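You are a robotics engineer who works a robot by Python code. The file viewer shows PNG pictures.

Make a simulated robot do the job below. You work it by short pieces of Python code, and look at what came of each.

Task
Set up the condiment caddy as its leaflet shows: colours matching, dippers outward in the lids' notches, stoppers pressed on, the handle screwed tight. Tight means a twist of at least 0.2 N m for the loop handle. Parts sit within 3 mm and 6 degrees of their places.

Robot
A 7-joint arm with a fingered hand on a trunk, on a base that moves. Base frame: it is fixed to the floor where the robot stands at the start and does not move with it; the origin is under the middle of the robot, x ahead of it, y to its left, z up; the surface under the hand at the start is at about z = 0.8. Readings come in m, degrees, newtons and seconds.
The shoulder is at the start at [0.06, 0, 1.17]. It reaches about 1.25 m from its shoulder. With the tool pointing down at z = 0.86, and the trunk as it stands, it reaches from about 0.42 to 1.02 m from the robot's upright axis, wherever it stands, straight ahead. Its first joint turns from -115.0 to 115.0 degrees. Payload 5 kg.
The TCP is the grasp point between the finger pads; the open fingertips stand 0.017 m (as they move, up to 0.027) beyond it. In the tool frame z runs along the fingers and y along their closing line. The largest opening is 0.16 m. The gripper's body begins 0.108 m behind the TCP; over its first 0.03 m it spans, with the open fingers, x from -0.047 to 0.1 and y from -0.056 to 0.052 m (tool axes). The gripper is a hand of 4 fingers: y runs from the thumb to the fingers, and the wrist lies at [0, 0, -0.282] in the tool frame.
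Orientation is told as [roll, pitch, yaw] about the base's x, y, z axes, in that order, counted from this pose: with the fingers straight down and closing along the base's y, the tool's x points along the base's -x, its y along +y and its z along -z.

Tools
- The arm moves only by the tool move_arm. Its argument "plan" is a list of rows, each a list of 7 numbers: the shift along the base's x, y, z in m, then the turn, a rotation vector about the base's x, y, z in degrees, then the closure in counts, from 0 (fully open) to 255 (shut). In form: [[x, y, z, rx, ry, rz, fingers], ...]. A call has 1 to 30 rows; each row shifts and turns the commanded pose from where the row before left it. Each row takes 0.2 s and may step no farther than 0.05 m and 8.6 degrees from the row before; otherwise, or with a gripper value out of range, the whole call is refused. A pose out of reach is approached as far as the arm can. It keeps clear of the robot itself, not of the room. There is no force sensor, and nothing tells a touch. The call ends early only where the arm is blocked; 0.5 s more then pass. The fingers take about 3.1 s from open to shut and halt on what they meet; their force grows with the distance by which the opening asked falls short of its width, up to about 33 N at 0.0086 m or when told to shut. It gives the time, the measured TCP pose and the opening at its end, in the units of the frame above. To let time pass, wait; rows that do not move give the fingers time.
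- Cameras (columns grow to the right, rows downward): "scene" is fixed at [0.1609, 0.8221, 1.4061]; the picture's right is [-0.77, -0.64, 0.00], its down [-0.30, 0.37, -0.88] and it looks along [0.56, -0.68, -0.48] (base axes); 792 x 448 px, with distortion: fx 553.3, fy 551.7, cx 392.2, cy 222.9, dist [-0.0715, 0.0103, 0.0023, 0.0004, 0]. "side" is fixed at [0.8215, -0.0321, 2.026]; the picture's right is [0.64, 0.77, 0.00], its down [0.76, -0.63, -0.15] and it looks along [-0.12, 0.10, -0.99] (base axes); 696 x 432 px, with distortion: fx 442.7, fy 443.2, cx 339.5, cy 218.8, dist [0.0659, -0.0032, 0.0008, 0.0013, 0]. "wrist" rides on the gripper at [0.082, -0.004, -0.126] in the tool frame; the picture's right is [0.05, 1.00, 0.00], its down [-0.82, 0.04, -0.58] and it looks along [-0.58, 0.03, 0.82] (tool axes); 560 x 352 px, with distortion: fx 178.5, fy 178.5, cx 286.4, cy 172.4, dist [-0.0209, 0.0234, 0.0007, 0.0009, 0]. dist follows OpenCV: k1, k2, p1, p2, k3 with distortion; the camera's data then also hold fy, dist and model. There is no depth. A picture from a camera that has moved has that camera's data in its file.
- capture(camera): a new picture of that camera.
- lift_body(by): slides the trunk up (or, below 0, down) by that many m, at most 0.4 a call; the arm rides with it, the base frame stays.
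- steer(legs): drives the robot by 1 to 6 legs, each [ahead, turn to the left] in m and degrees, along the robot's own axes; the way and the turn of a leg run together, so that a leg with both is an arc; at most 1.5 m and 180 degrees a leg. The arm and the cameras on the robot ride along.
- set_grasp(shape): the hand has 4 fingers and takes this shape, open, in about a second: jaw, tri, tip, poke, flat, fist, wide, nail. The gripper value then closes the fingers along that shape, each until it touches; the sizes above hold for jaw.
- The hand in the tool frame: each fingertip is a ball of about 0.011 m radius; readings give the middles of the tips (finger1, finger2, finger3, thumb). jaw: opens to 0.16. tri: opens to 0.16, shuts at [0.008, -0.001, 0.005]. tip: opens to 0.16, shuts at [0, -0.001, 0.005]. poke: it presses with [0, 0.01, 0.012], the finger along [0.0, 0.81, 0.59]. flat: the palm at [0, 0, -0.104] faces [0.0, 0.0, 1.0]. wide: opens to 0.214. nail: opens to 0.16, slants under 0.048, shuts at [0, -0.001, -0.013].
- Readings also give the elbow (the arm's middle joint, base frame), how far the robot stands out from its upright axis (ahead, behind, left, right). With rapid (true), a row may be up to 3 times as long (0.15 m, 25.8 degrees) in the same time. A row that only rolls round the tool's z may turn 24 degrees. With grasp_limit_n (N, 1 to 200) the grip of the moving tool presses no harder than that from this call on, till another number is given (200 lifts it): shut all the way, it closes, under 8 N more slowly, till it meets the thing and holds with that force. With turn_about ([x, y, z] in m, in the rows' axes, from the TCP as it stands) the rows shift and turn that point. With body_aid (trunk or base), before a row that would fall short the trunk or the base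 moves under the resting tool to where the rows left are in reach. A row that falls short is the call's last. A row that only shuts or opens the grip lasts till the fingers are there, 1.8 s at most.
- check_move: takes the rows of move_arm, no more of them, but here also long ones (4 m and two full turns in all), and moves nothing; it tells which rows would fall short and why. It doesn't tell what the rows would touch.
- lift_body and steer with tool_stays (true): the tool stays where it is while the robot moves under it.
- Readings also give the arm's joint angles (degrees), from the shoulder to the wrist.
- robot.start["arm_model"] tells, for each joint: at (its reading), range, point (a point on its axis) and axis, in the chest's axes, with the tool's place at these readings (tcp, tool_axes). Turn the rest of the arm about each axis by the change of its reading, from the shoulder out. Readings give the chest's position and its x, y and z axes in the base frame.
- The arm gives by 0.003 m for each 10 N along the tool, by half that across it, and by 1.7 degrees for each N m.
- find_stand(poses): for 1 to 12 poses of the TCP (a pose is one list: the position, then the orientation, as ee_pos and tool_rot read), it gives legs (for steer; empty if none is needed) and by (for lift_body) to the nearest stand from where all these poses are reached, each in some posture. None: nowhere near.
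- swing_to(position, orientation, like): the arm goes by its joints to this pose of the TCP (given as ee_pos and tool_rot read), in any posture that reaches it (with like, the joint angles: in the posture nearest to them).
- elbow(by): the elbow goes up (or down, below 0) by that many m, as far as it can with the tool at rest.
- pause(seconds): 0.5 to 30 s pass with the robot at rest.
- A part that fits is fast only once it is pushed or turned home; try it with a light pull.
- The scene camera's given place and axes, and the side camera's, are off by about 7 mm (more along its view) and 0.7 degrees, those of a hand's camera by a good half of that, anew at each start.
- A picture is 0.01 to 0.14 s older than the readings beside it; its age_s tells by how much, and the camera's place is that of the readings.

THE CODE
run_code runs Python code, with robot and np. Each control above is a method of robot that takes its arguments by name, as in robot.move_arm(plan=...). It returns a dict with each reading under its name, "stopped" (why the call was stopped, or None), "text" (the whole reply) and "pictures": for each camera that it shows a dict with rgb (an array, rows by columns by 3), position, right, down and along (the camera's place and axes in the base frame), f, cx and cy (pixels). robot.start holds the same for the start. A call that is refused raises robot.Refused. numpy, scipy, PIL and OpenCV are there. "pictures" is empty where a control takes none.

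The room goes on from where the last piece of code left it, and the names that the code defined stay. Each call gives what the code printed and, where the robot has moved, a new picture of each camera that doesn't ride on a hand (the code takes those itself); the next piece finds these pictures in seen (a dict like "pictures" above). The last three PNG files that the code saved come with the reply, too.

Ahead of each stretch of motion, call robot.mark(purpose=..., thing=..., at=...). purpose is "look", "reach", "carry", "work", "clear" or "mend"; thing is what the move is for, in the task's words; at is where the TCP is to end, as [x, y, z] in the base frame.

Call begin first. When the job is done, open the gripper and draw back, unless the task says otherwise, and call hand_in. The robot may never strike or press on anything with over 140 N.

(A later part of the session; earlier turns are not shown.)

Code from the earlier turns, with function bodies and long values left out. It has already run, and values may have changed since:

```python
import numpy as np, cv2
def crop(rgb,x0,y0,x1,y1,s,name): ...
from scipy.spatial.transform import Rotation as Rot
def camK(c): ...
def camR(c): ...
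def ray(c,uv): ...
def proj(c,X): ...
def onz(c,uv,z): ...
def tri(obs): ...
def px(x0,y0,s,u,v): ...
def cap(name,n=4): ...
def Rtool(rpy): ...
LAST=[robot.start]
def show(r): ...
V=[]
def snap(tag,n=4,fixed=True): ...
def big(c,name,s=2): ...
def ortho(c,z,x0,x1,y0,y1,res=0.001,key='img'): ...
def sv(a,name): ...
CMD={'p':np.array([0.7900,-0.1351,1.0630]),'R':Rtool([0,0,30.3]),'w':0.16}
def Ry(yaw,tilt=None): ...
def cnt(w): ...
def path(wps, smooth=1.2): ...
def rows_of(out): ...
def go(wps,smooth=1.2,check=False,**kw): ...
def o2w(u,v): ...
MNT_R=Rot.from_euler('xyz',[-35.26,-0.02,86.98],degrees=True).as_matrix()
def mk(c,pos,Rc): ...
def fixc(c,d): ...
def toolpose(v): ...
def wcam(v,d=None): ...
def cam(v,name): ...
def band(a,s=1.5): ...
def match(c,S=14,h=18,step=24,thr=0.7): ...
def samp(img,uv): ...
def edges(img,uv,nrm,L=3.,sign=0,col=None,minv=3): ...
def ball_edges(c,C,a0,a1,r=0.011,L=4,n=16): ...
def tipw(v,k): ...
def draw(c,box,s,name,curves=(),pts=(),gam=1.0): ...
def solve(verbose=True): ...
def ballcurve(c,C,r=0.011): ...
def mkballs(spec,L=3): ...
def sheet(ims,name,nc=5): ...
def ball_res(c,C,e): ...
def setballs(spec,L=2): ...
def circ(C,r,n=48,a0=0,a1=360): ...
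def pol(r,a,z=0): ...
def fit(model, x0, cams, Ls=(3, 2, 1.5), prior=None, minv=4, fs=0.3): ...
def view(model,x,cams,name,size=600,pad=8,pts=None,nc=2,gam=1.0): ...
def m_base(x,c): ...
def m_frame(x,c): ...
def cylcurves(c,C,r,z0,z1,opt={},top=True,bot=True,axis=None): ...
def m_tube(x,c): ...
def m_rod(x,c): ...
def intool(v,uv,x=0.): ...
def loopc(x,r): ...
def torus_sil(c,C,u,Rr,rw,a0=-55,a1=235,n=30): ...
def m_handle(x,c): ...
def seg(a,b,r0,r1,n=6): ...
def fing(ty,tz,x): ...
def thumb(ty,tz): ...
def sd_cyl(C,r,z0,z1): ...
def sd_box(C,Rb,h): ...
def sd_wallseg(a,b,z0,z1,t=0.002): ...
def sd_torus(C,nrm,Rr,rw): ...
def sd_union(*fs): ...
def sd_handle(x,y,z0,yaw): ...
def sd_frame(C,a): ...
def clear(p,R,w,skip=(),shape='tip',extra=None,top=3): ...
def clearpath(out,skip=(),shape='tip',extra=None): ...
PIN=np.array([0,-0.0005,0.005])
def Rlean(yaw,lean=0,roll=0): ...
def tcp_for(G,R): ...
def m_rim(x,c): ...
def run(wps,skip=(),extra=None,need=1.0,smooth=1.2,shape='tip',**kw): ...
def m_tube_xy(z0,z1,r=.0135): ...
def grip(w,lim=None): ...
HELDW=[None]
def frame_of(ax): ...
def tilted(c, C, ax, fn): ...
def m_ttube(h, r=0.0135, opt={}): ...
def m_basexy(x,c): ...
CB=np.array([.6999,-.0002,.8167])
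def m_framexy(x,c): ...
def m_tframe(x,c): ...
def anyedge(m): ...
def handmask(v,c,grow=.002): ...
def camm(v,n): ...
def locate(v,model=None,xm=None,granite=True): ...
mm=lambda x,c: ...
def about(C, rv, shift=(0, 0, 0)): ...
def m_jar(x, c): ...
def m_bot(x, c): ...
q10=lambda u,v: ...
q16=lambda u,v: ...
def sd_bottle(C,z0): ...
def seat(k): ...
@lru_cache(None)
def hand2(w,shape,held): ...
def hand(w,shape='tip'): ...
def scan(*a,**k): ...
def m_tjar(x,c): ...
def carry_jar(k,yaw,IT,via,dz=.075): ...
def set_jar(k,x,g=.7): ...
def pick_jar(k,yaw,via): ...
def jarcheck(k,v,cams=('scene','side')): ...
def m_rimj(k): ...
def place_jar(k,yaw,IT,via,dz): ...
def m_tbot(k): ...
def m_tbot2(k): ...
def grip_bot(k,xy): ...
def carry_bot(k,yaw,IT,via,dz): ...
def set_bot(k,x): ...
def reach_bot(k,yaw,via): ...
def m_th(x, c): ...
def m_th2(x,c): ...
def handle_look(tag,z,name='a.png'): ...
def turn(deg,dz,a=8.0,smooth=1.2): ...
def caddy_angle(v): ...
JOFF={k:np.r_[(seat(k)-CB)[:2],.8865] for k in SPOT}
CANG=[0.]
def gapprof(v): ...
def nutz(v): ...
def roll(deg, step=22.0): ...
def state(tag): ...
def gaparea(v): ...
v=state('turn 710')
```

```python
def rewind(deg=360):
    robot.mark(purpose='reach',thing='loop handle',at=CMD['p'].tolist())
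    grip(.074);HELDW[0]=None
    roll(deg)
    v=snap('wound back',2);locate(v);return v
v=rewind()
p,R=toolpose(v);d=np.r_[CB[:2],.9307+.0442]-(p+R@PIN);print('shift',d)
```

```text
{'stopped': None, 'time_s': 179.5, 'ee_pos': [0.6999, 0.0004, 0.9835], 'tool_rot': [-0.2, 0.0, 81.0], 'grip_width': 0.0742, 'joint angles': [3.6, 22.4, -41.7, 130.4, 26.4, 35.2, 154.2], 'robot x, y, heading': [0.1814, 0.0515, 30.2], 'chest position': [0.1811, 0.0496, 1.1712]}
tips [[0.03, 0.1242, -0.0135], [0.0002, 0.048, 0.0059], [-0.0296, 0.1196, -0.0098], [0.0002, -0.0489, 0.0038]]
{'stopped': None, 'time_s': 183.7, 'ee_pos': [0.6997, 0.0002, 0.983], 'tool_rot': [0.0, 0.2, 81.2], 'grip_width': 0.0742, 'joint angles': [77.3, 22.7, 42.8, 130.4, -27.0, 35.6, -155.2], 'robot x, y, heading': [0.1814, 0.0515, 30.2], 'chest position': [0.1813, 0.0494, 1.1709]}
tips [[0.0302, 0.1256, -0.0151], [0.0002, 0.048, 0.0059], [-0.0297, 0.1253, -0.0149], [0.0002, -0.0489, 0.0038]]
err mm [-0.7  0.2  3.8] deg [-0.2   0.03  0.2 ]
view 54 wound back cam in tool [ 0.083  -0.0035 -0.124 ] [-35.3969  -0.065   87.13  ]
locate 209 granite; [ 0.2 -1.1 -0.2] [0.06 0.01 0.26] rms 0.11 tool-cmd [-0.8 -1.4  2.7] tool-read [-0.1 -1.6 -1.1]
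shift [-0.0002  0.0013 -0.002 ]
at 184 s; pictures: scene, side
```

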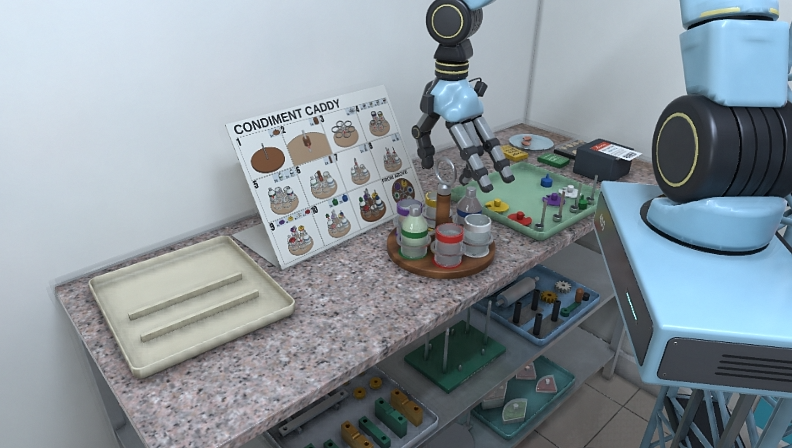

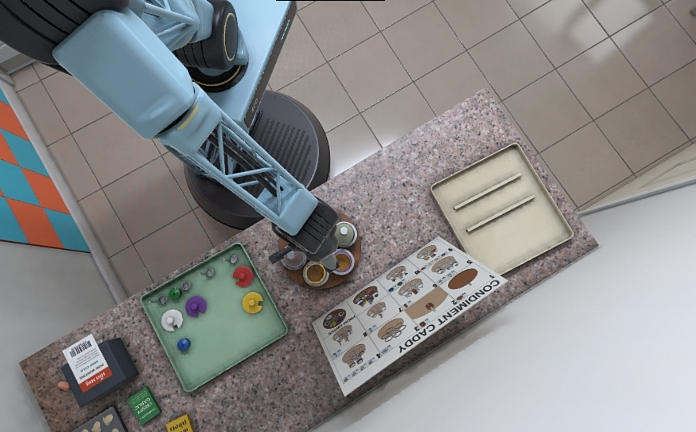

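```python
go([dict(p=CMD['p']+[0,.0005,-.0015],w=.064,T=1)],smooth=0)
grip(.047,25);HELDW[0]=.055
robot.mark(purpose='work',thing='loop handle',at=(CMD['p']+[0,0,-.001]).tolist())
def caddy_scene(v):
    def m(x,c):
        out=[]
        for k in('red','white','purple'):
            C=np.r_[x[:2],0]+JOFF[k]@Rot.from_euler('z',x[2]-20,degrees=True).as_matrix().T
            out+=m_rimj(k)([*C,.0273,.0224,.0137],c)
        return out
    return fit(m,[*CB[:2],CANG[0]+20],[camm(v,'scene')],Ls=(4,3,2,1.5),prior=[.0002,.0002,10])[2]-20
TOT=[710]
import io,contextlib
def step(deg,a=12):
    with contextlib.redirect_stdout(io.StringIO()):
        r=roll(-deg,a);v=snap('turn',2)
    TOT[0]+=deg
    e=Rot.from_matrix(Rtool(r['tool_rot'])@CMD['R'].T).as_rotvec(degrees=True)[2];e2=Rot.from_matrix(toolpose(v)[1]@CMD['R'].T).as_rotvec(degrees=True)[2]
    ca=caddy_scene(v);fx=v['tips'][1][0]-v['tips'][3][0]
    print(TOT[0],'yaw err',round(e,2),round(e2,2),'caddy',round(ca,2),'finger-thumb x',round(fx*1e3,1),'w',r['grip_width'],'nutz',nutz(v),'gap',gaparea(v),r['stopped'])
    return e2,ca,fx
ca0=caddy_scene(V[-1]);fx0=LAST[0]['fingertips'][1][0]-LAST[0]['fingertips'][3][0];print(ca0,fx0)
for i in range(9):
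    e,ca,fx=step(40)
    if e>.25 or abs(ca-ca0)>.8 or abs(fx-fx0)>.002: print('torque sign');break
```

```text
{'stopped': None, 'time_s': 184.4, 'ee_pos': [0.7003, -0.0002, 0.9815], 'tool_rot': [0.0, 0.1, 81.2], 'grip_width': 0.0619, 'joint angles': [77.0, 22.9, 42.6, 130.5, -27.2, 35.4, -154.8], 'robot x, y, heading': [0.1814, 0.0515, 30.2], 'chest position': [0.1812, 0.0496, 1.1709]}
tips [[0.0298, 0.1232, -0.0137], [0.0005, 0.0398, 0.0061], [-0.0305, 0.124, -0.0145], [0.0, -0.044, 0.0036]]
err mm [-0.1 -0.7  3.8] deg [-0.1   0.02  0.2 ]
{'stopped': None, 'time_s': 185.3, 'ee_pos': [0.7001, -0.0001, 0.9814], 'tool_rot': [0.0, 0.1, 81.2], 'grip_width': 0.0539, 'joint angles': [77.0, 22.9, 42.6, 130.5, -27.2, 35.3, -154.8], 'robot x, y, heading': [0.1814, 0.0515, 30.2], 'chest position': [0.1811, 0.0496, 1.1709]}
tips [[0.0302, 0.1184, -0.0094], [-0.0003, 0.038, 0.0054], [-0.0297, 0.119, -0.01], [0.0004, -0.0403, 0.0035]]
-0.3546077401262515 -0.0007
750 yaw err 0.2 0.09 caddy -0.26 finger-thumb x 0.0 w 0.0535 nutz 0.93121 gap 2.06 None
790 yaw err -0.1 -0.11 caddy -0.25 finger-thumb x 0.0 w 0.0535 nutz 0.93113 gap 1.21 None
830 yaw err -0.1 -0.3 caddy -0.26 finger-thumb x 0.0 w 0.0535 nutz 0.93101 gap 0.5 None
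870 yaw err -0.2 -0.31 caddy -0.36 finger-thumb x 0.0 w 0.0535 nutz 0.93093 gap 0.29 None
910 yaw err -0.3 -0.26 caddy -0.36 finger-thumb x 0.0 w 0.0536 nutz 0.93074 gap 0.26 None
950 yaw err -0.1 -0.17 caddy -0.34 finger-thumb x 0.0 w 0.0537 nutz 0.93052 gap 0.38 None
990 yaw err 0.2 0.06 caddy -0.3 finger-thumb x 0.0 w 0.0537 nutz 0.93076 gap -0.09 None
1030 yaw err -0.3 -0.38 caddy -0.35 finger-thumb x 0.0 w 0.0532 nutz 0.93037 gap -0.39 None
1070 yaw err -0.0 -0.06 caddy -0.37 finger-thumb x 0.0 w 0.0534 nutz 0.92995 gap -0.27 None
at 198 s; pictures: scene, side
```

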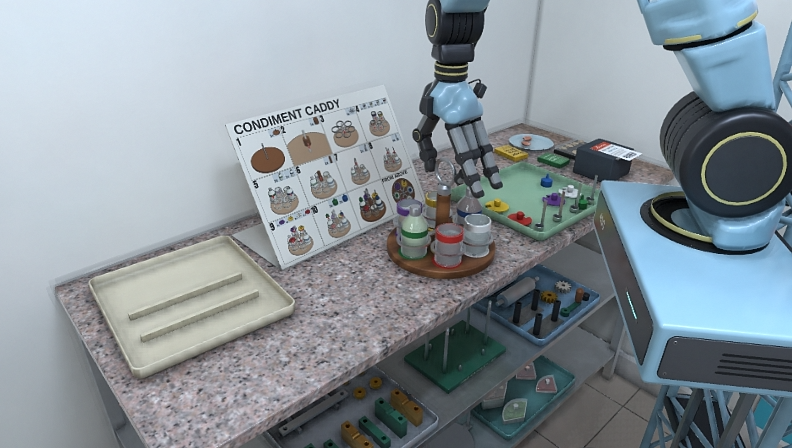

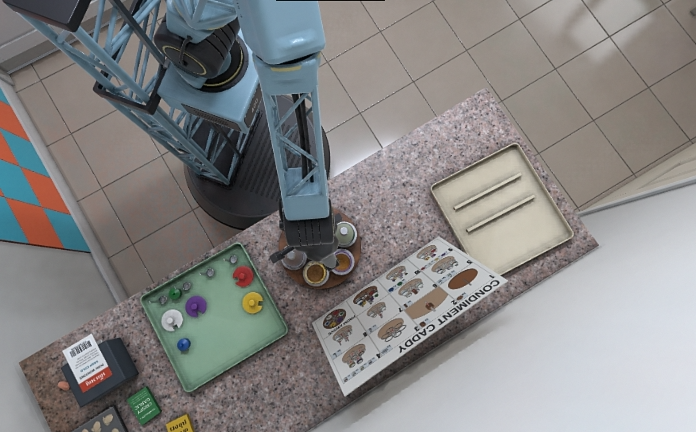

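```python
ims=[]
for i in(41,49,53,len(V)-1):
    c=cam(V[i],'scene');u=proj(c,[*CB[:2],.932]);ims.append(draw(c,[u[0]-11,u[1]-14,u[0]+11,u[1]+12],16,None,(),(),.8))
for i in(49,53,len(V)-1):
    c=wcam(V[i]);ims.append(draw(c,[245,115,328,190],4,None,(),(),.8))
sheet(ims,'a.png',4)
x=handle_look('h',.930,'b.png')
```

```text
view 64 h cam in tool [ 0.0813 -0.0046 -0.1244] [-35.2026   0.0167  87.0441]
locate 189 granite; [-1.  -1.6 -0.2] [-0.07  0.11  0.19] rms 0.1 tool-cmd [-0.5 -0.7  1.2] tool-read [-0.3 -1.1 -1. ]
handle [  0.7005   0.0006   0.9296  -0.0106  -0.0065 168.2997] 0.3642318752641881 in tool [-0.0009 -0.0002  0.0493] yaw diff -2.8291213918641347
at 198 s; pictures: a.png, b.png
```

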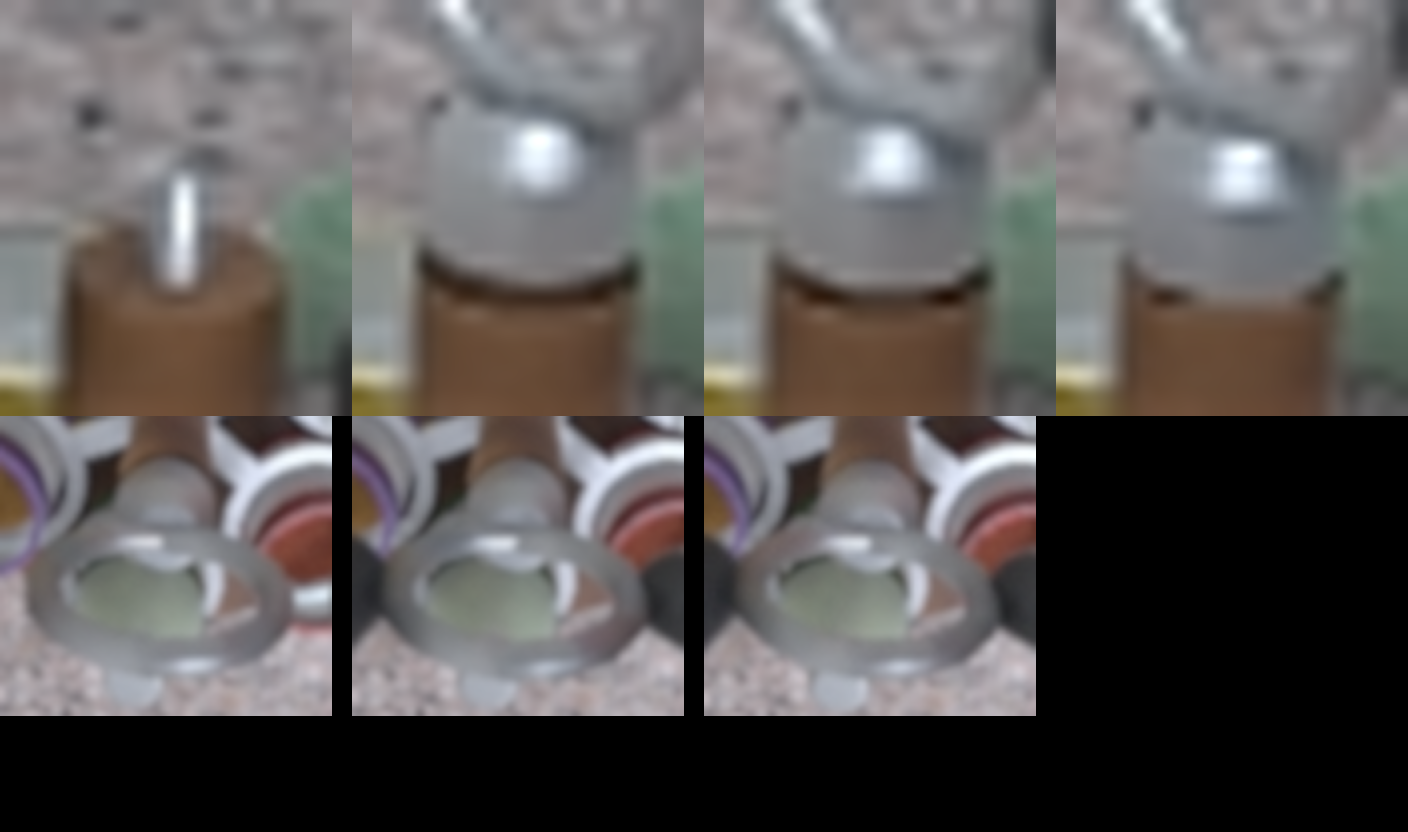

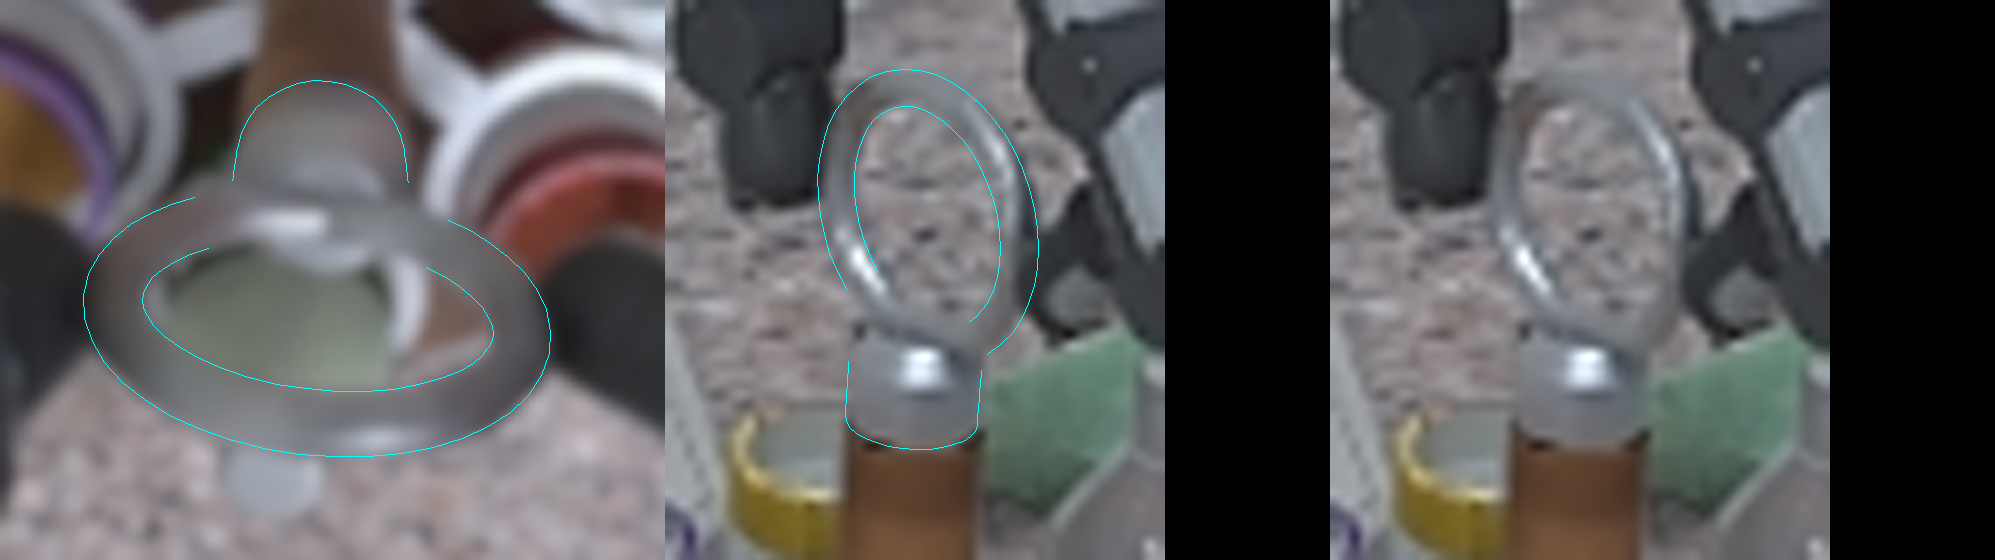

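```python
v=rewind(358.5)
p,R=toolpose(v);d=np.r_[CB[:2],.9293+.0442]-(p+R@PIN);print('shift',d)
go([dict(p=CMD['p']+np.clip(d*.6,-.0015,.0015),w=.064,T=1)],smooth=0)
grip(.045,30);HELDW[0]=.055
robot.mark(purpose='work',thing='loop handle',at=(CMD['p']+[0,0,-.001]).tolist())
fx0=LAST[0]['fingertips'][1][0]-LAST[0]['fingertips'][3][0];print(ca0,fx0)
for i in range(14):
    e,ca,fx=step(20,10)
    if e>.4 or abs(ca-ca0)>.8 or abs(fx-fx0)>.0025: print('torque sign');break
x=handle_look('h',.929,'b.png')
```

```text
{'stopped': None, 'time_s': 199.8, 'ee_pos': [0.7001, 0.0005, 0.981], 'tool_rot': [-0.3, 0.0, 81.3], 'grip_width': 0.0732, 'joint angles': [3.2, 22.7, -42.0, 130.6, 27.0, 34.8, 153.5], 'robot x, y, heading': [0.1814, 0.0515, 30.2], 'chest position': [0.1814, 0.0488, 1.1699]}
tips [[0.0299, 0.1242, -0.0147], [-0.0001, 0.0475, 0.0072], [-0.0298, 0.1244, -0.0158], [0.0004, -0.0491, 0.0036]]
{'stopped': None, 'time_s': 204.1, 'ee_pos': [0.7009, 0.0014, 0.9806], 'tool_rot': [0.0, 0.0, 79.4], 'grip_width': 0.0732, 'joint angles': [77.2, 23.4, 42.9, 130.4, -27.9, 35.3, -152.5], 'robot x, y, heading': [0.1814, 0.0515, 30.2], 'chest position': [0.1814, 0.0487, 1.1699]}
tips [[0.0299, 0.1242, -0.0147], [-0.0001, 0.0475, 0.0072], [-0.0298, 0.1244, -0.0158], [0.0004, -0.0491, 0.0036]]
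err mm [0.5 0.9 2.9] deg [-0.  -0.  -0.1]
view 65 wound back cam in tool [ 0.0821 -0.0038 -0.1242] [-35.3006  -0.1079  87.015 ]
locate 208 granite; [-0.5 -1.3 -0.5] [-0.08  0.05  0.19] rms 0.11 tool-cmd [-0.  -0.3  1.5] tool-read [-0.5 -1.2 -1.4]
shift [-0.001  -0.0003 -0.0007]
{'stopped': None, 'time_s': 204.8, 'ee_pos': [0.7001, -0.0001, 0.9801], 'tool_rot': [0.0, 0.2, 79.6], 'grip_width': 0.0646, 'joint angles': [77.2, 23.2, 42.9, 130.5, -28.1, 35.2, -152.5], 'robot x, y, heading': [0.1814, 0.0515, 30.2], 'chest position': [0.1815, 0.0486, 1.1699]}
tips [[0.0288, 0.1251, -0.0158], [-0.0001, 0.0426, 0.0057], [-0.0298, 0.1244, -0.0158], [-0.0002, -0.0452, 0.0038]]
err mm [ 0.3 -0.4  2.8] deg [-0.2   0.04  0.1 ]
{'stopped': None, 'time_s': 206.1, 'ee_pos': [0.6992, 0.0006, 0.9794], 'tool_rot': [-0.1, 0.2, 79.6], 'grip_width': 0.0531, 'joint angles': [77.1, 23.3, 42.8, 130.6, -28.2, 35.0, -152.4], 'robot x, y, heading': [0.1814, 0.0515, 30.2], 'chest position': [0.1815, 0.0486, 1.1699]}
tips [[0.0293, 0.1116, -0.0051], [-0.0001, 0.0372, 0.0061], [-0.0296, 0.1124, -0.0047], [0.0001, -0.039, 0.0041]]
-0.3546077401262515 -0.0002
1090 yaw err 0.1 -0.0 caddy -0.34 finger-thumb x -0.2 w 0.0528 nutz 0.9299 gap 0.24 None
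1110 yaw err -0.2 -0.1 caddy -0.39 finger-thumb x -0.2 w 0.053 nutz 0.9296 gap 0.26 None
1130 yaw err 0.0 -0.15 caddy -0.23 finger-thumb x -0.2 w 0.0525 nutz 0.93116 gap 1.87 None
1150 yaw err -0.1 -0.08 caddy -0.32 finger-thumb x -0.2 w 0.0525 nutz 0.92962 gap -0.18 None
1170 yaw err -0.0 -0.14 caddy -0.22 finger-thumb x -0.2 w 0.0525 nutz 0.92953 gap -0.37 None
1190 yaw err 0.1 0.01 caddy -0.32 finger-thumb x -0.2 w 0.0525 nutz 0.92949 gap -0.41 None
1210 yaw err 0.3 0.25 caddy -0.3 finger-thumb x -0.2 w 0.0524 nutz 0.92937 gap -0.56 None
1230 yaw err 0.2 0.01 caddy -0.3 finger-thumb x -0.2 w 0.0524 nutz 0.92927 gap -0.48 None
1250 yaw err 0.1 0.07 caddy -0.23 finger-thumb x -0.2 w 0.0524 nutz 0.92929 gap -0.29 None
1270 yaw err 0.2 0.02 caddy -0.37 finger-thumb x -0.2 w 0.0524 nutz 0.92894 gap -0.26 None
1290 yaw err 0.3 0.1 caddy -0.3 finger-thumb x -0.2 w 0.0527 nutz 0.92911 gap 0.0 None
1310 yaw err 0.0 -0.08 caddy -0.35 finger-thumb x -0.9 w 0.0524 nutz 0.92884 gap -0.21 None
1330 yaw err -0.3 -0.3 caddy -0.4 finger-thumb x -0.9 w 0.0525 nutz 0.9284 gap -0.44 None
1350 yaw err 0.0 -0.06 caddy -0.32 finger-thumb x -0.9 w 0.0525 nutz 0.92819 gap -0.41 None
view 80 h cam in tool [ 0.0824 -0.0039 -0.1236] [-35.1981  -0.0254  87.0414]
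locate 357 granite; [ 0.5 -1.6 -0.5] [ 0.01 -0.03  0.08] rms 0.1 tool-cmd [ 0.7 -0.7  1.3] tool-read [ 0.9 -1.8 -2. ]
handle [   0.6996   -0.0001    0.9284   -0.0144   -0.0143 -115.7043] 0.4617000270951693 in tool [-0.0012  0.0002  0.0501] yaw diff -5.221758701407552
at 221 s; pictures: scene, side, b.png
```

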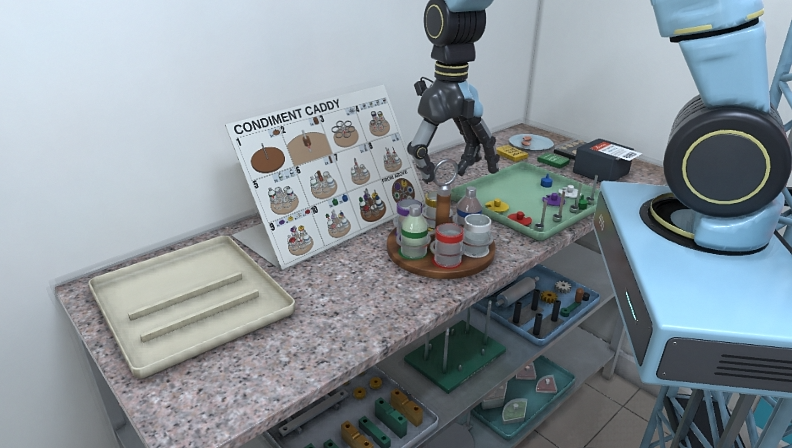

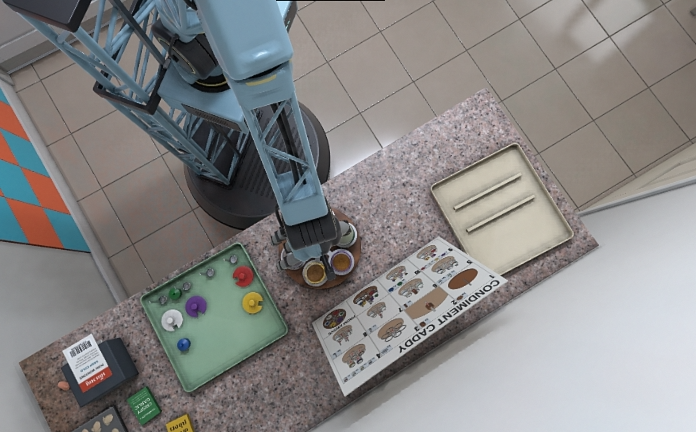

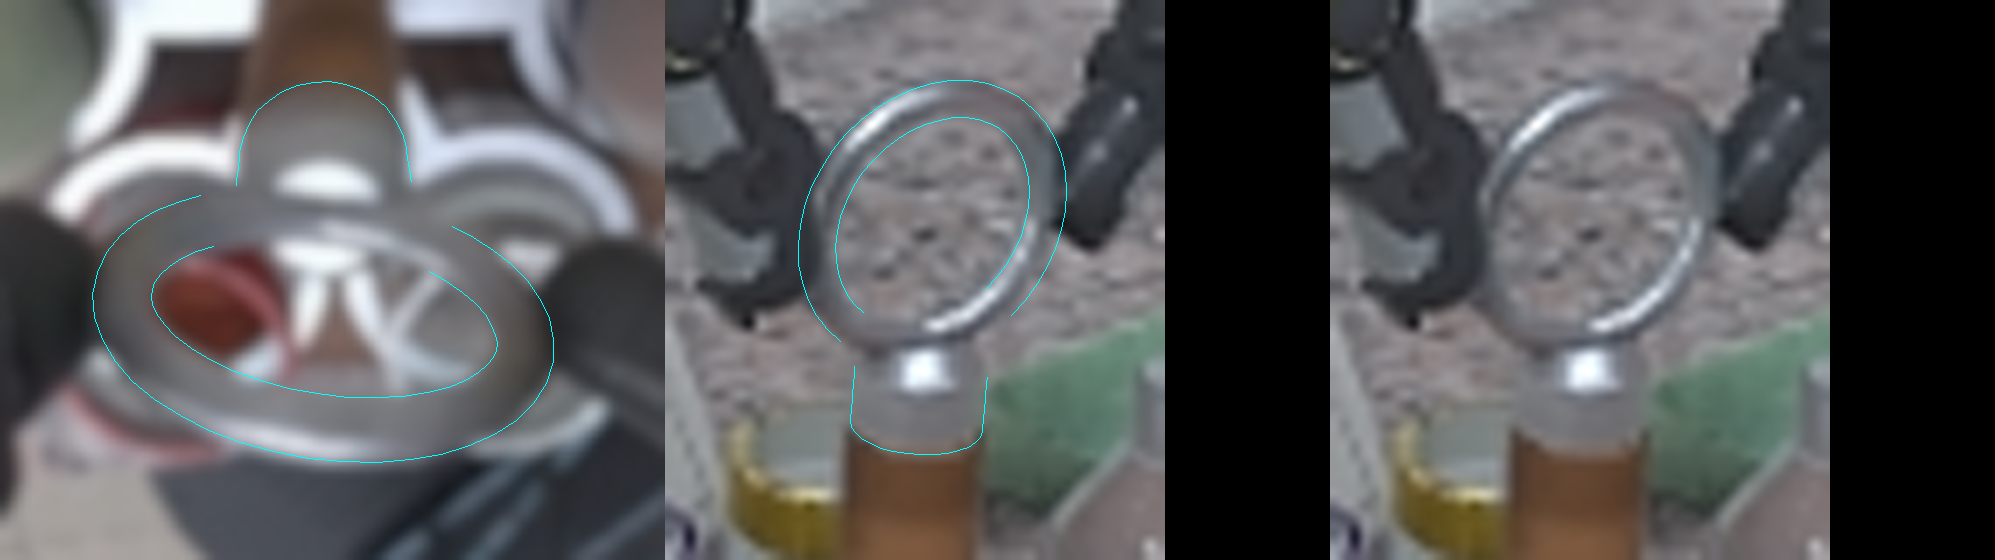

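```python
for i in range(5):
    e,ca,fx=step(18,10)
    if e>.4 or abs(ca-ca0)>.8 or abs(fx-fx0)>.0025: print('torque sign');break
print(LAST[0]['joint angles'])
x=handle_look('h',.928,'b.png')
```

```text
1368 yaw err -0.1 -0.22 caddy -0.34 finger-thumb x -0.6 w 0.0525 nutz 0.92838 gap -0.67 None
1386 yaw err 0.3 0.14 caddy -0.35 finger-thumb x -0.6 w 0.0525 nutz 0.92839 gap -0.49 None
1404 yaw err -0.1 -0.06 caddy -0.45 finger-thumb x -0.6 w 0.0525 nutz 0.92841 gap -0.4 None
1422 yaw err 0.3 0.1 caddy -0.42 finger-thumb x -0.6 w 0.0525 nutz 0.9283 gap -0.44 None
1440 yaw err 0.6 0.57 caddy -0.38 finger-thumb x -0.6 w 0.0526 nutz 0.92856 gap -0.44 None
torque sign
[-0.9, 24.5, -47.0, 130.5, 30.6, 36.1, 161.3]
view 86 h cam in tool [ 0.082  -0.0041 -0.1244] [-35.2747   0.0758  87.0145]
locate 207 granite; [-1.3 -1.1 -1. ] [-0.05 -0.04  0.07] rms 0.11 tool-cmd [-0.1 -1.   2.3] tool-read [-1.3 -0.9 -1.7]
handle [  0.7      0.0003   0.9287  -0.0016   0.0062 157.1497] 0.43645862970878435 in tool [-0.0011  0.0001  0.0509] yaw diff -2.9906854268887457
at 225 s; pictures: scene, side, b.png
```

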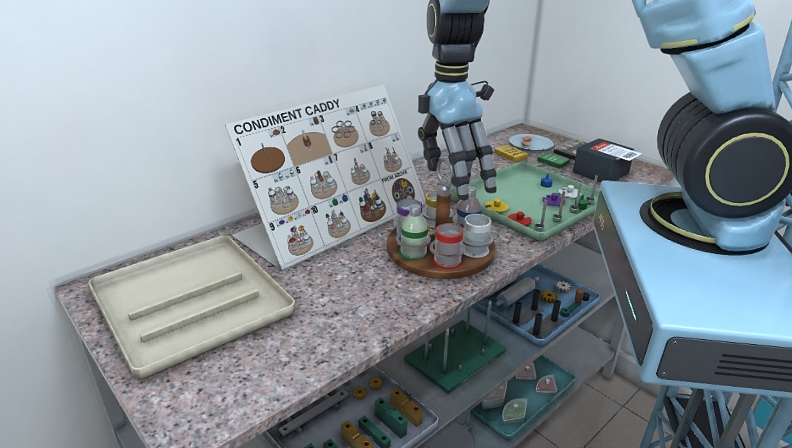

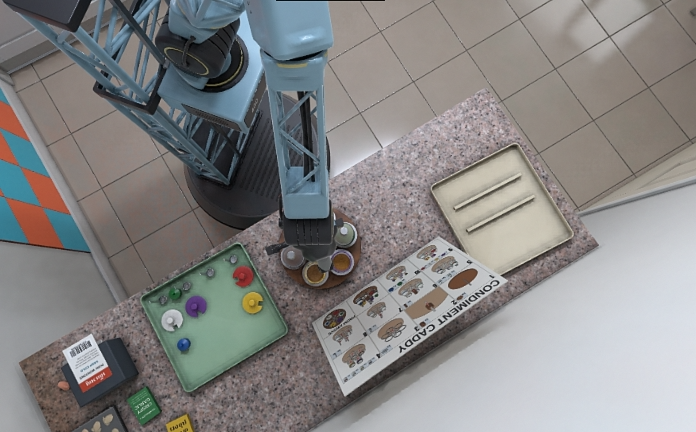

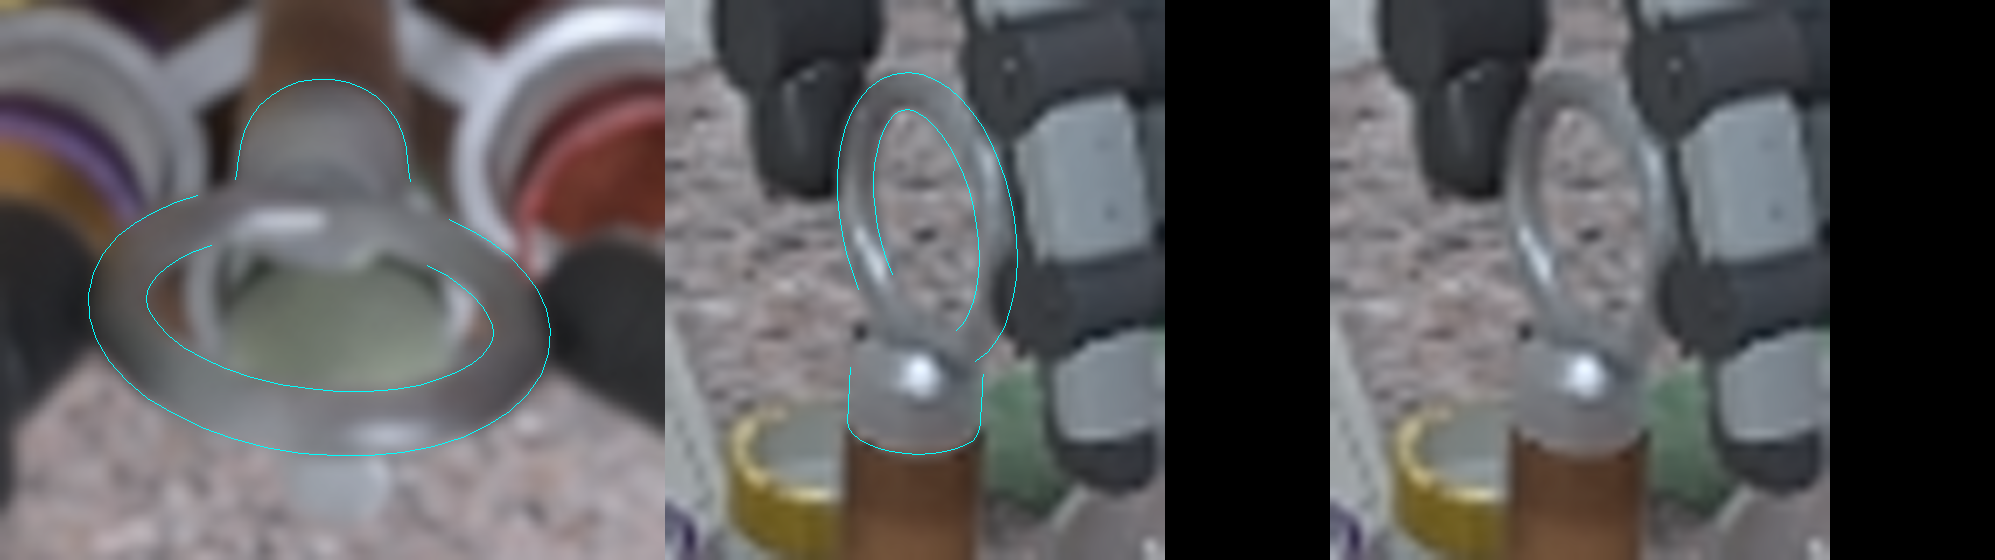

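```python
e,ca,fx=step(7,7);print(LAST[0]['joint angles'],LAST[0]['fingertips'])
x=handle_look('h',.928,'b.png');caddy_angle(V[-1])
```

```text
1447 yaw err 0.5 0.49 caddy -0.3 finger-thumb x -0.6 w 0.0526 nutz 0.92844 gap -0.11 None
[-4.7, 26.3, -51.9, 130.6, 34.8, 37.4, 164.4] [[0.0306, 0.1003, 0.0032], [-0.0001, 0.0372, 0.0061], [-0.0301, 0.0954, 0.0033], [0.0005, -0.0391, 0.0039]]
view 88 h cam in tool [ 0.0828 -0.0023 -0.1234] [-35.2747  -0.0473  86.9868]
locate 193 granite; [ 0.1 -0.7 -0. ] [ 0.   -0.01  0.01] rms 0.12 tool-cmd [-0.2 -0.7  2.1] tool-read [-1.6 -0.5 -1.6]
handle [  0.7004   0.0004   0.9284  -0.0017   0.0112 151.1589] 0.3612163616892688 in tool [-0.0012 -0.0001  0.051 ] yaw diff -1.8486132867707283
caddy [ 0.6996 -0.0005] turned -0.26 0.3
at 226 s; pictures: scene, side, b.png
```

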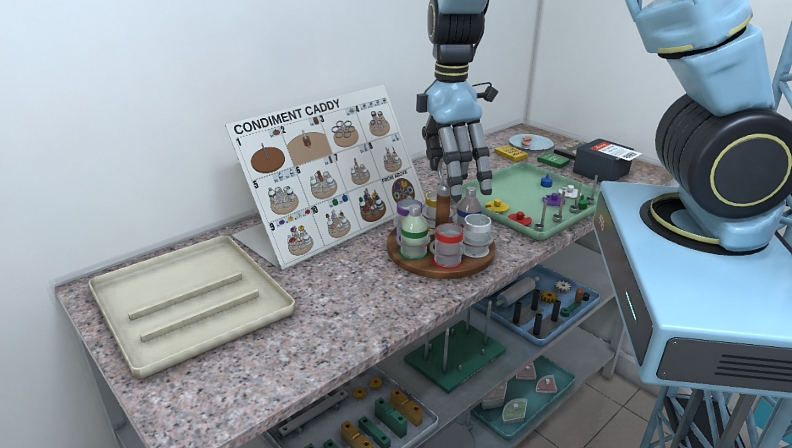

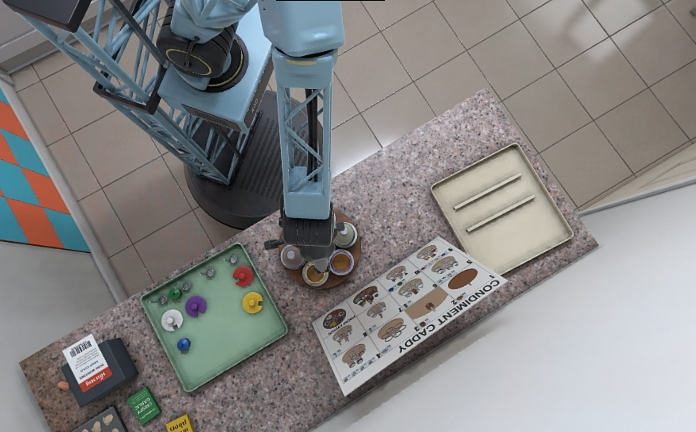

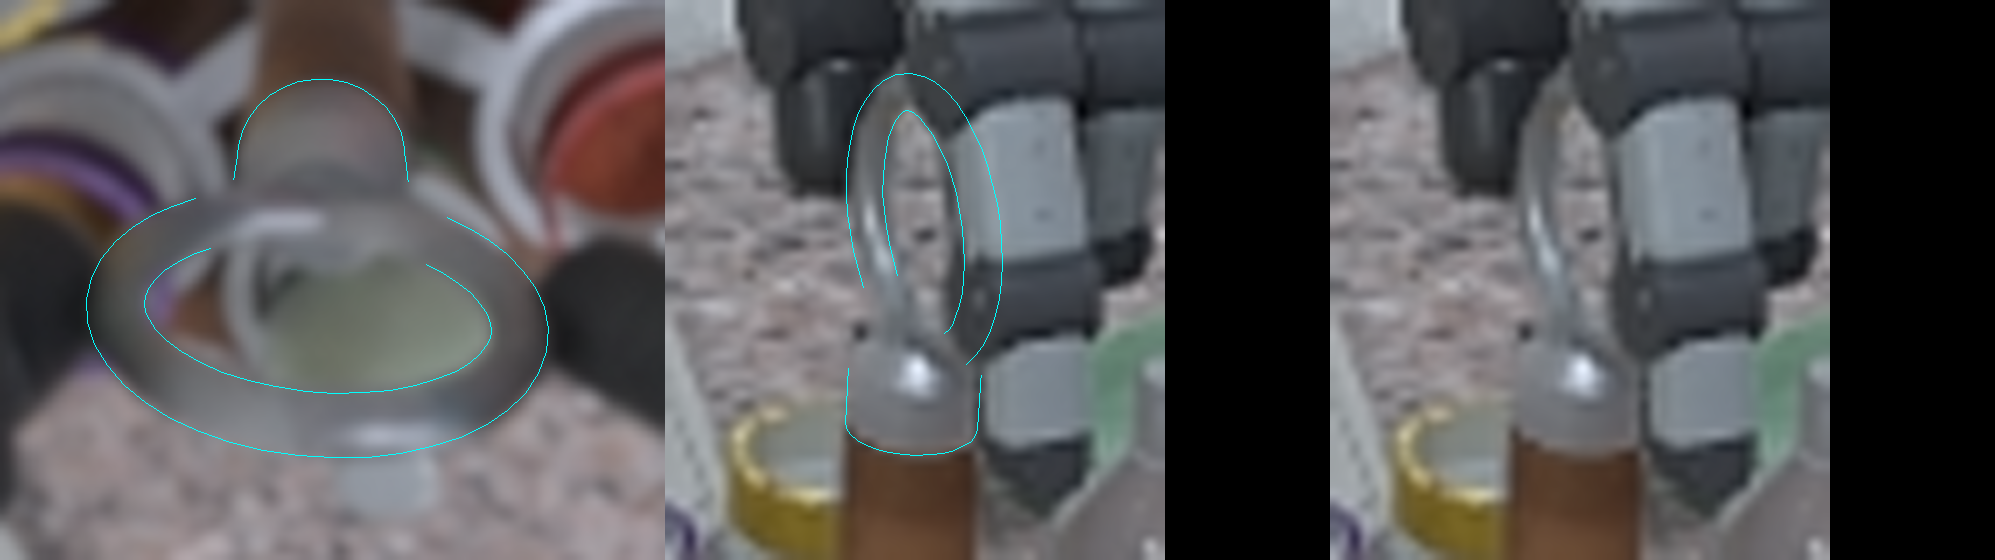

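```python
def yawerr():
    r=LAST[0];c=robot.capture(camera='wrist')['pictures']['wrist']
    return round(Rot.from_matrix(Rtool(r['tool_rot'])@CMD['R'].T).as_rotvec(degrees=True)[2],2),round(Rot.from_matrix(camR(c).T@MNT_R.T@CMD['R'].T).as_rotvec(degrees=True)[2],2)
robot.mark(purpose='reach',thing='loop handle',at=CMD['p'].tolist())
print('held',yawerr())
grip(.074);HELDW[0]=None;print('open',yawerr())
roll(178.3)
x=handle_look('back',.9284,'b.png');print(yawerr())
p,R=toolpose(V[-1]);d=np.r_[CB[:2],.9284+.0442]-(p+R@PIN);print('shift',d)
```

```text
held (np.float64(0.5), np.float64(0.49))
{'stopped': None, 'time_s': 228.3, 'ee_pos': [0.7013, 0.0004, 0.9814], 'tool_rot': [0.0, 0.1, 62.6], 'grip_width': 0.0739, 'joint angles': [-4.7, 26.5, -52.0, 130.4, 34.8, 37.9, 164.9], 'robot x, y, heading': [0.1814, 0.0515, 30.2], 'chest position': [0.1829, 0.0484, 1.1696]}
tips [[0.0294, 0.1241, -0.014], [-0.0001, 0.0488, 0.0057], [-0.0297, 0.1243, -0.0153], [0.0004, -0.0496, 0.0036]]
open (np.float64(0.1), np.float64(-0.0))
{'stopped': None, 'time_s': 230.6, 'ee_pos': [0.7005, 0.0009, 0.9808], 'tool_rot': [0.1, -0.1, -118.9], 'grip_width': 0.0739, 'joint angles': [29.0, 18.2, -12.2, 130.5, 6.9, 31.9, 12.6], 'robot x, y, heading': [0.1814, 0.0515, 30.2], 'chest position': [0.1817, 0.0485, 1.1708]}
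tips [[0.0294, 0.1241, -0.014], [-0.0001, 0.0488, 0.0057], [-0.0297, 0.1243, -0.0153], [0.0004, -0.0496, 0.0036]]
err mm [0.7 0.6 3.5] deg [-0.14 -0.04  0.3 ]
view 89 back cam in tool [ 0.0804 -0.0042 -0.1237] [-35.3582  -0.147   86.9785]
locate 34 granite; [ 1.2  1.1 -0.1] [ 0.04 -0.09 -0.19] rms 0.12 tool-cmd [0.6 0.2 2.2] tool-read [-0.1 -0.4 -1.3]
handle [  0.7013  -0.0004   0.9282  -0.0271  -0.0074 -27.7228] 0.3641364806940879 in tool [-0.0003  0.0013  0.0513] yaw diff 1.36607429874244
(np.float64(0.3), np.float64(0.3))
shift [-0.0001 -0.001  -0.0019]
at 231 s; pictures: scene, side, b.png
```

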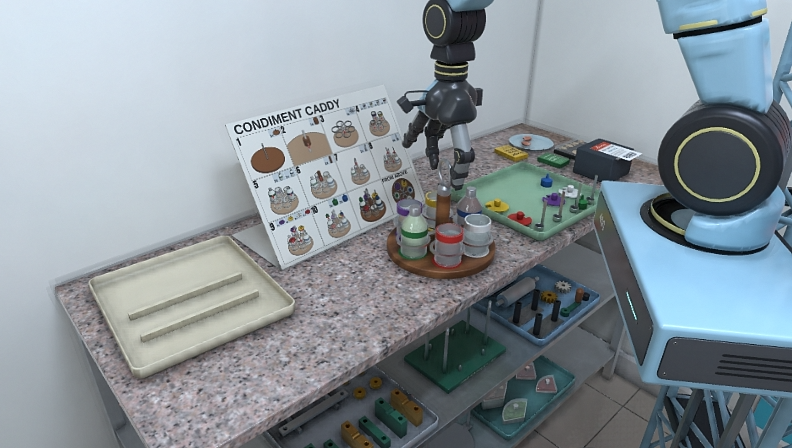

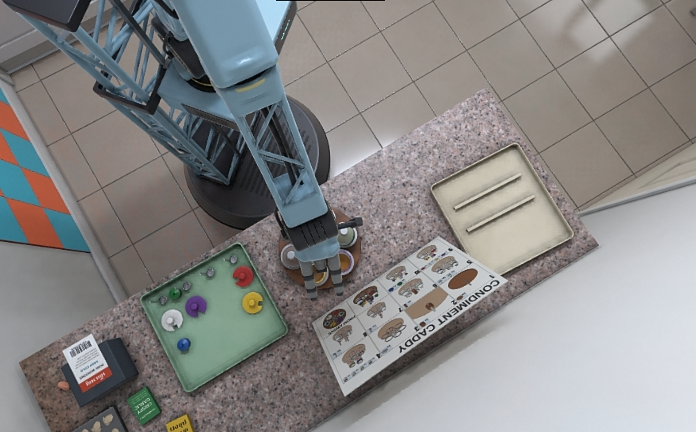

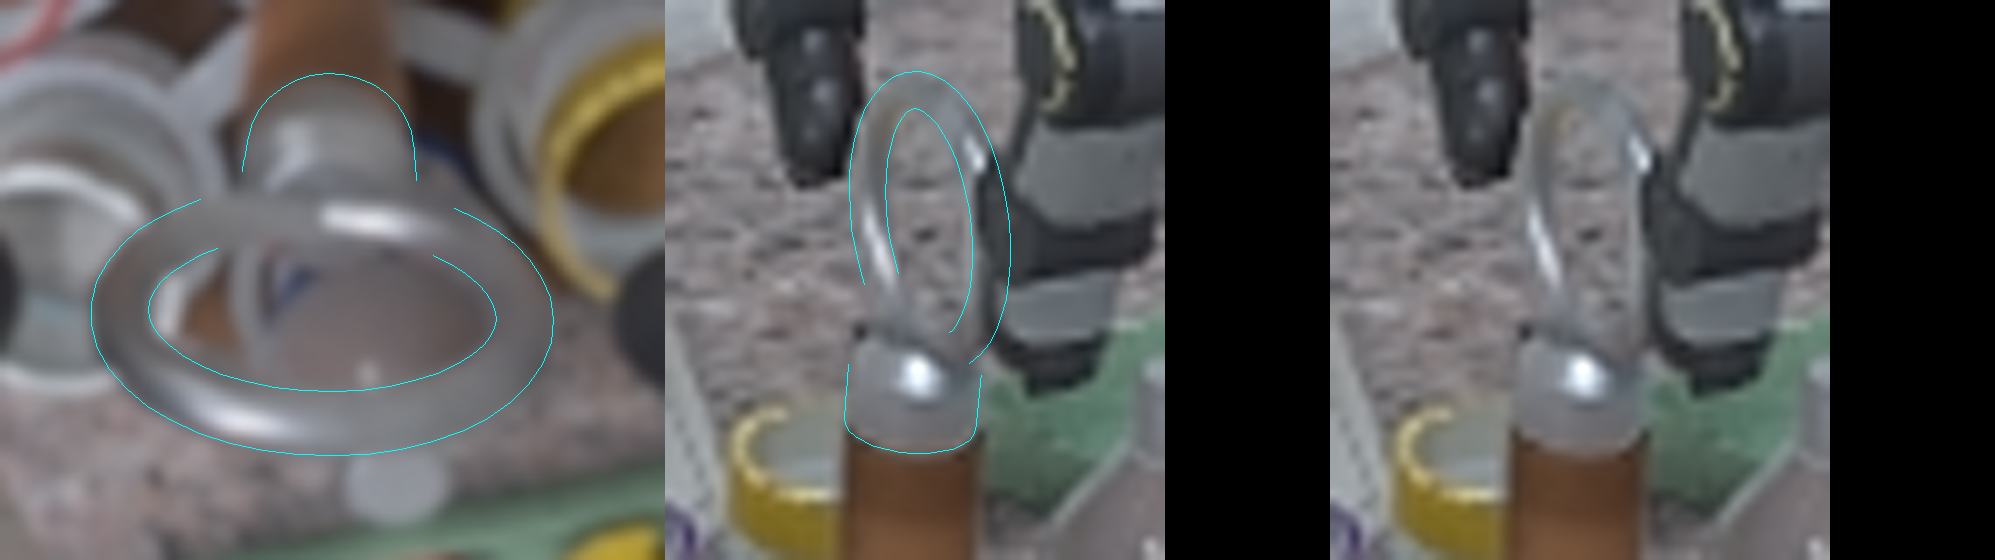

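```python
go([dict(p=CMD['p']+[0,-.0006,-.0015],R=Rot.from_euler('z',2.5,degrees=True).as_matrix()@CMD['R'],w=.064,T=1)],smooth=0)
grip(.045,30);HELDW[0]=.055;print(yawerr())
robot.mark(purpose='work',thing='loop handle',at=CMD['p'].tolist())
fx0=LAST[0]['fingertips'][1][0]-LAST[0]['fingertips'][3][0]
for i in range(4):
    e,ca,fx=step(10,10)
    if e>.72 or abs(ca-ca0)>.8 or abs(fx-fx0)>.0025: print('torque sign');break
x=handle_look('h',.928,'b.png');print(LAST[0]['joint angles'],LAST[0]['fingertips'])
```

```text
{'stopped': None, 'time_s': 231.2, 'ee_pos': [0.7003, 0.0002, 0.9794], 'tool_rot': [0.0, -0.1, -116.8], 'grip_width': 0.0643, 'joint angles': [29.5, 18.4, -11.7, 130.4, 6.8, 31.7, 10.7], 'robot x, y, heading': [0.1814, 0.0515, 30.2], 'chest position': [0.1818, 0.0485, 1.1708]}
tips [[0.0297, 0.122, -0.0127], [0.0, 0.0421, 0.0062], [-0.0301, 0.1226, -0.0148], [0.0004, -0.0447, 0.0048]]
err mm [0.5 0.5 3.6] deg [-0.09  0.05 -0.1 ]
{'stopped': None, 'time_s': 232.5, 'ee_pos': [0.7004, 0.0002, 0.9783], 'tool_rot': [-0.1, -0.1, -116.8], 'grip_width': 0.0537, 'joint angles': [29.5, 18.5, -11.7, 130.4, 6.9, 31.7, 10.6], 'robot x, y, heading': [0.1814, 0.0515, 30.2], 'chest position': [0.1819, 0.0484, 1.1707]}
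tips [[0.0296, 0.1075, -0.0015], [0.0001, 0.0365, 0.0061], [-0.0303, 0.1107, -0.0038], [-0.0005, -0.0398, 0.004]]
(np.float64(-0.1), np.float64(-0.14))
1457 yaw err 0.9 0.76 caddy -0.4 finger-thumb x 0.6 w 0.0537 nutz 0.92851 gap -0.19 None
torque sign
view 91 h cam in tool [ 0.0816 -0.0055 -0.1249] [-35.3129   0.042   87.1208]
locate 47 granite; [ 2.1 -0.8 -0.9] [0.07 0.02 0.26] rms 0.12 tool-cmd [1.  0.  1.4] tool-read [ 0.4 -0.4 -1.1]
handle [  0.6997  -0.0004   0.9285   0.0048  -0.017  -35.8029] 0.3274384754545674 in tool [-0.0007 -0.0006  0.0487] yaw diff -0.12030089117249076
[27.8, 18.7, -13.7, 130.4, 8.4, 32.0, 18.2] [[0.0298, 0.105, 0.0002], [0.0001, 0.0365, 0.0061], [-0.0303, 0.099, 0.0029], [-0.0005, -0.0398, 0.004]]
at 233 s; pictures: scene, side, b.png
```

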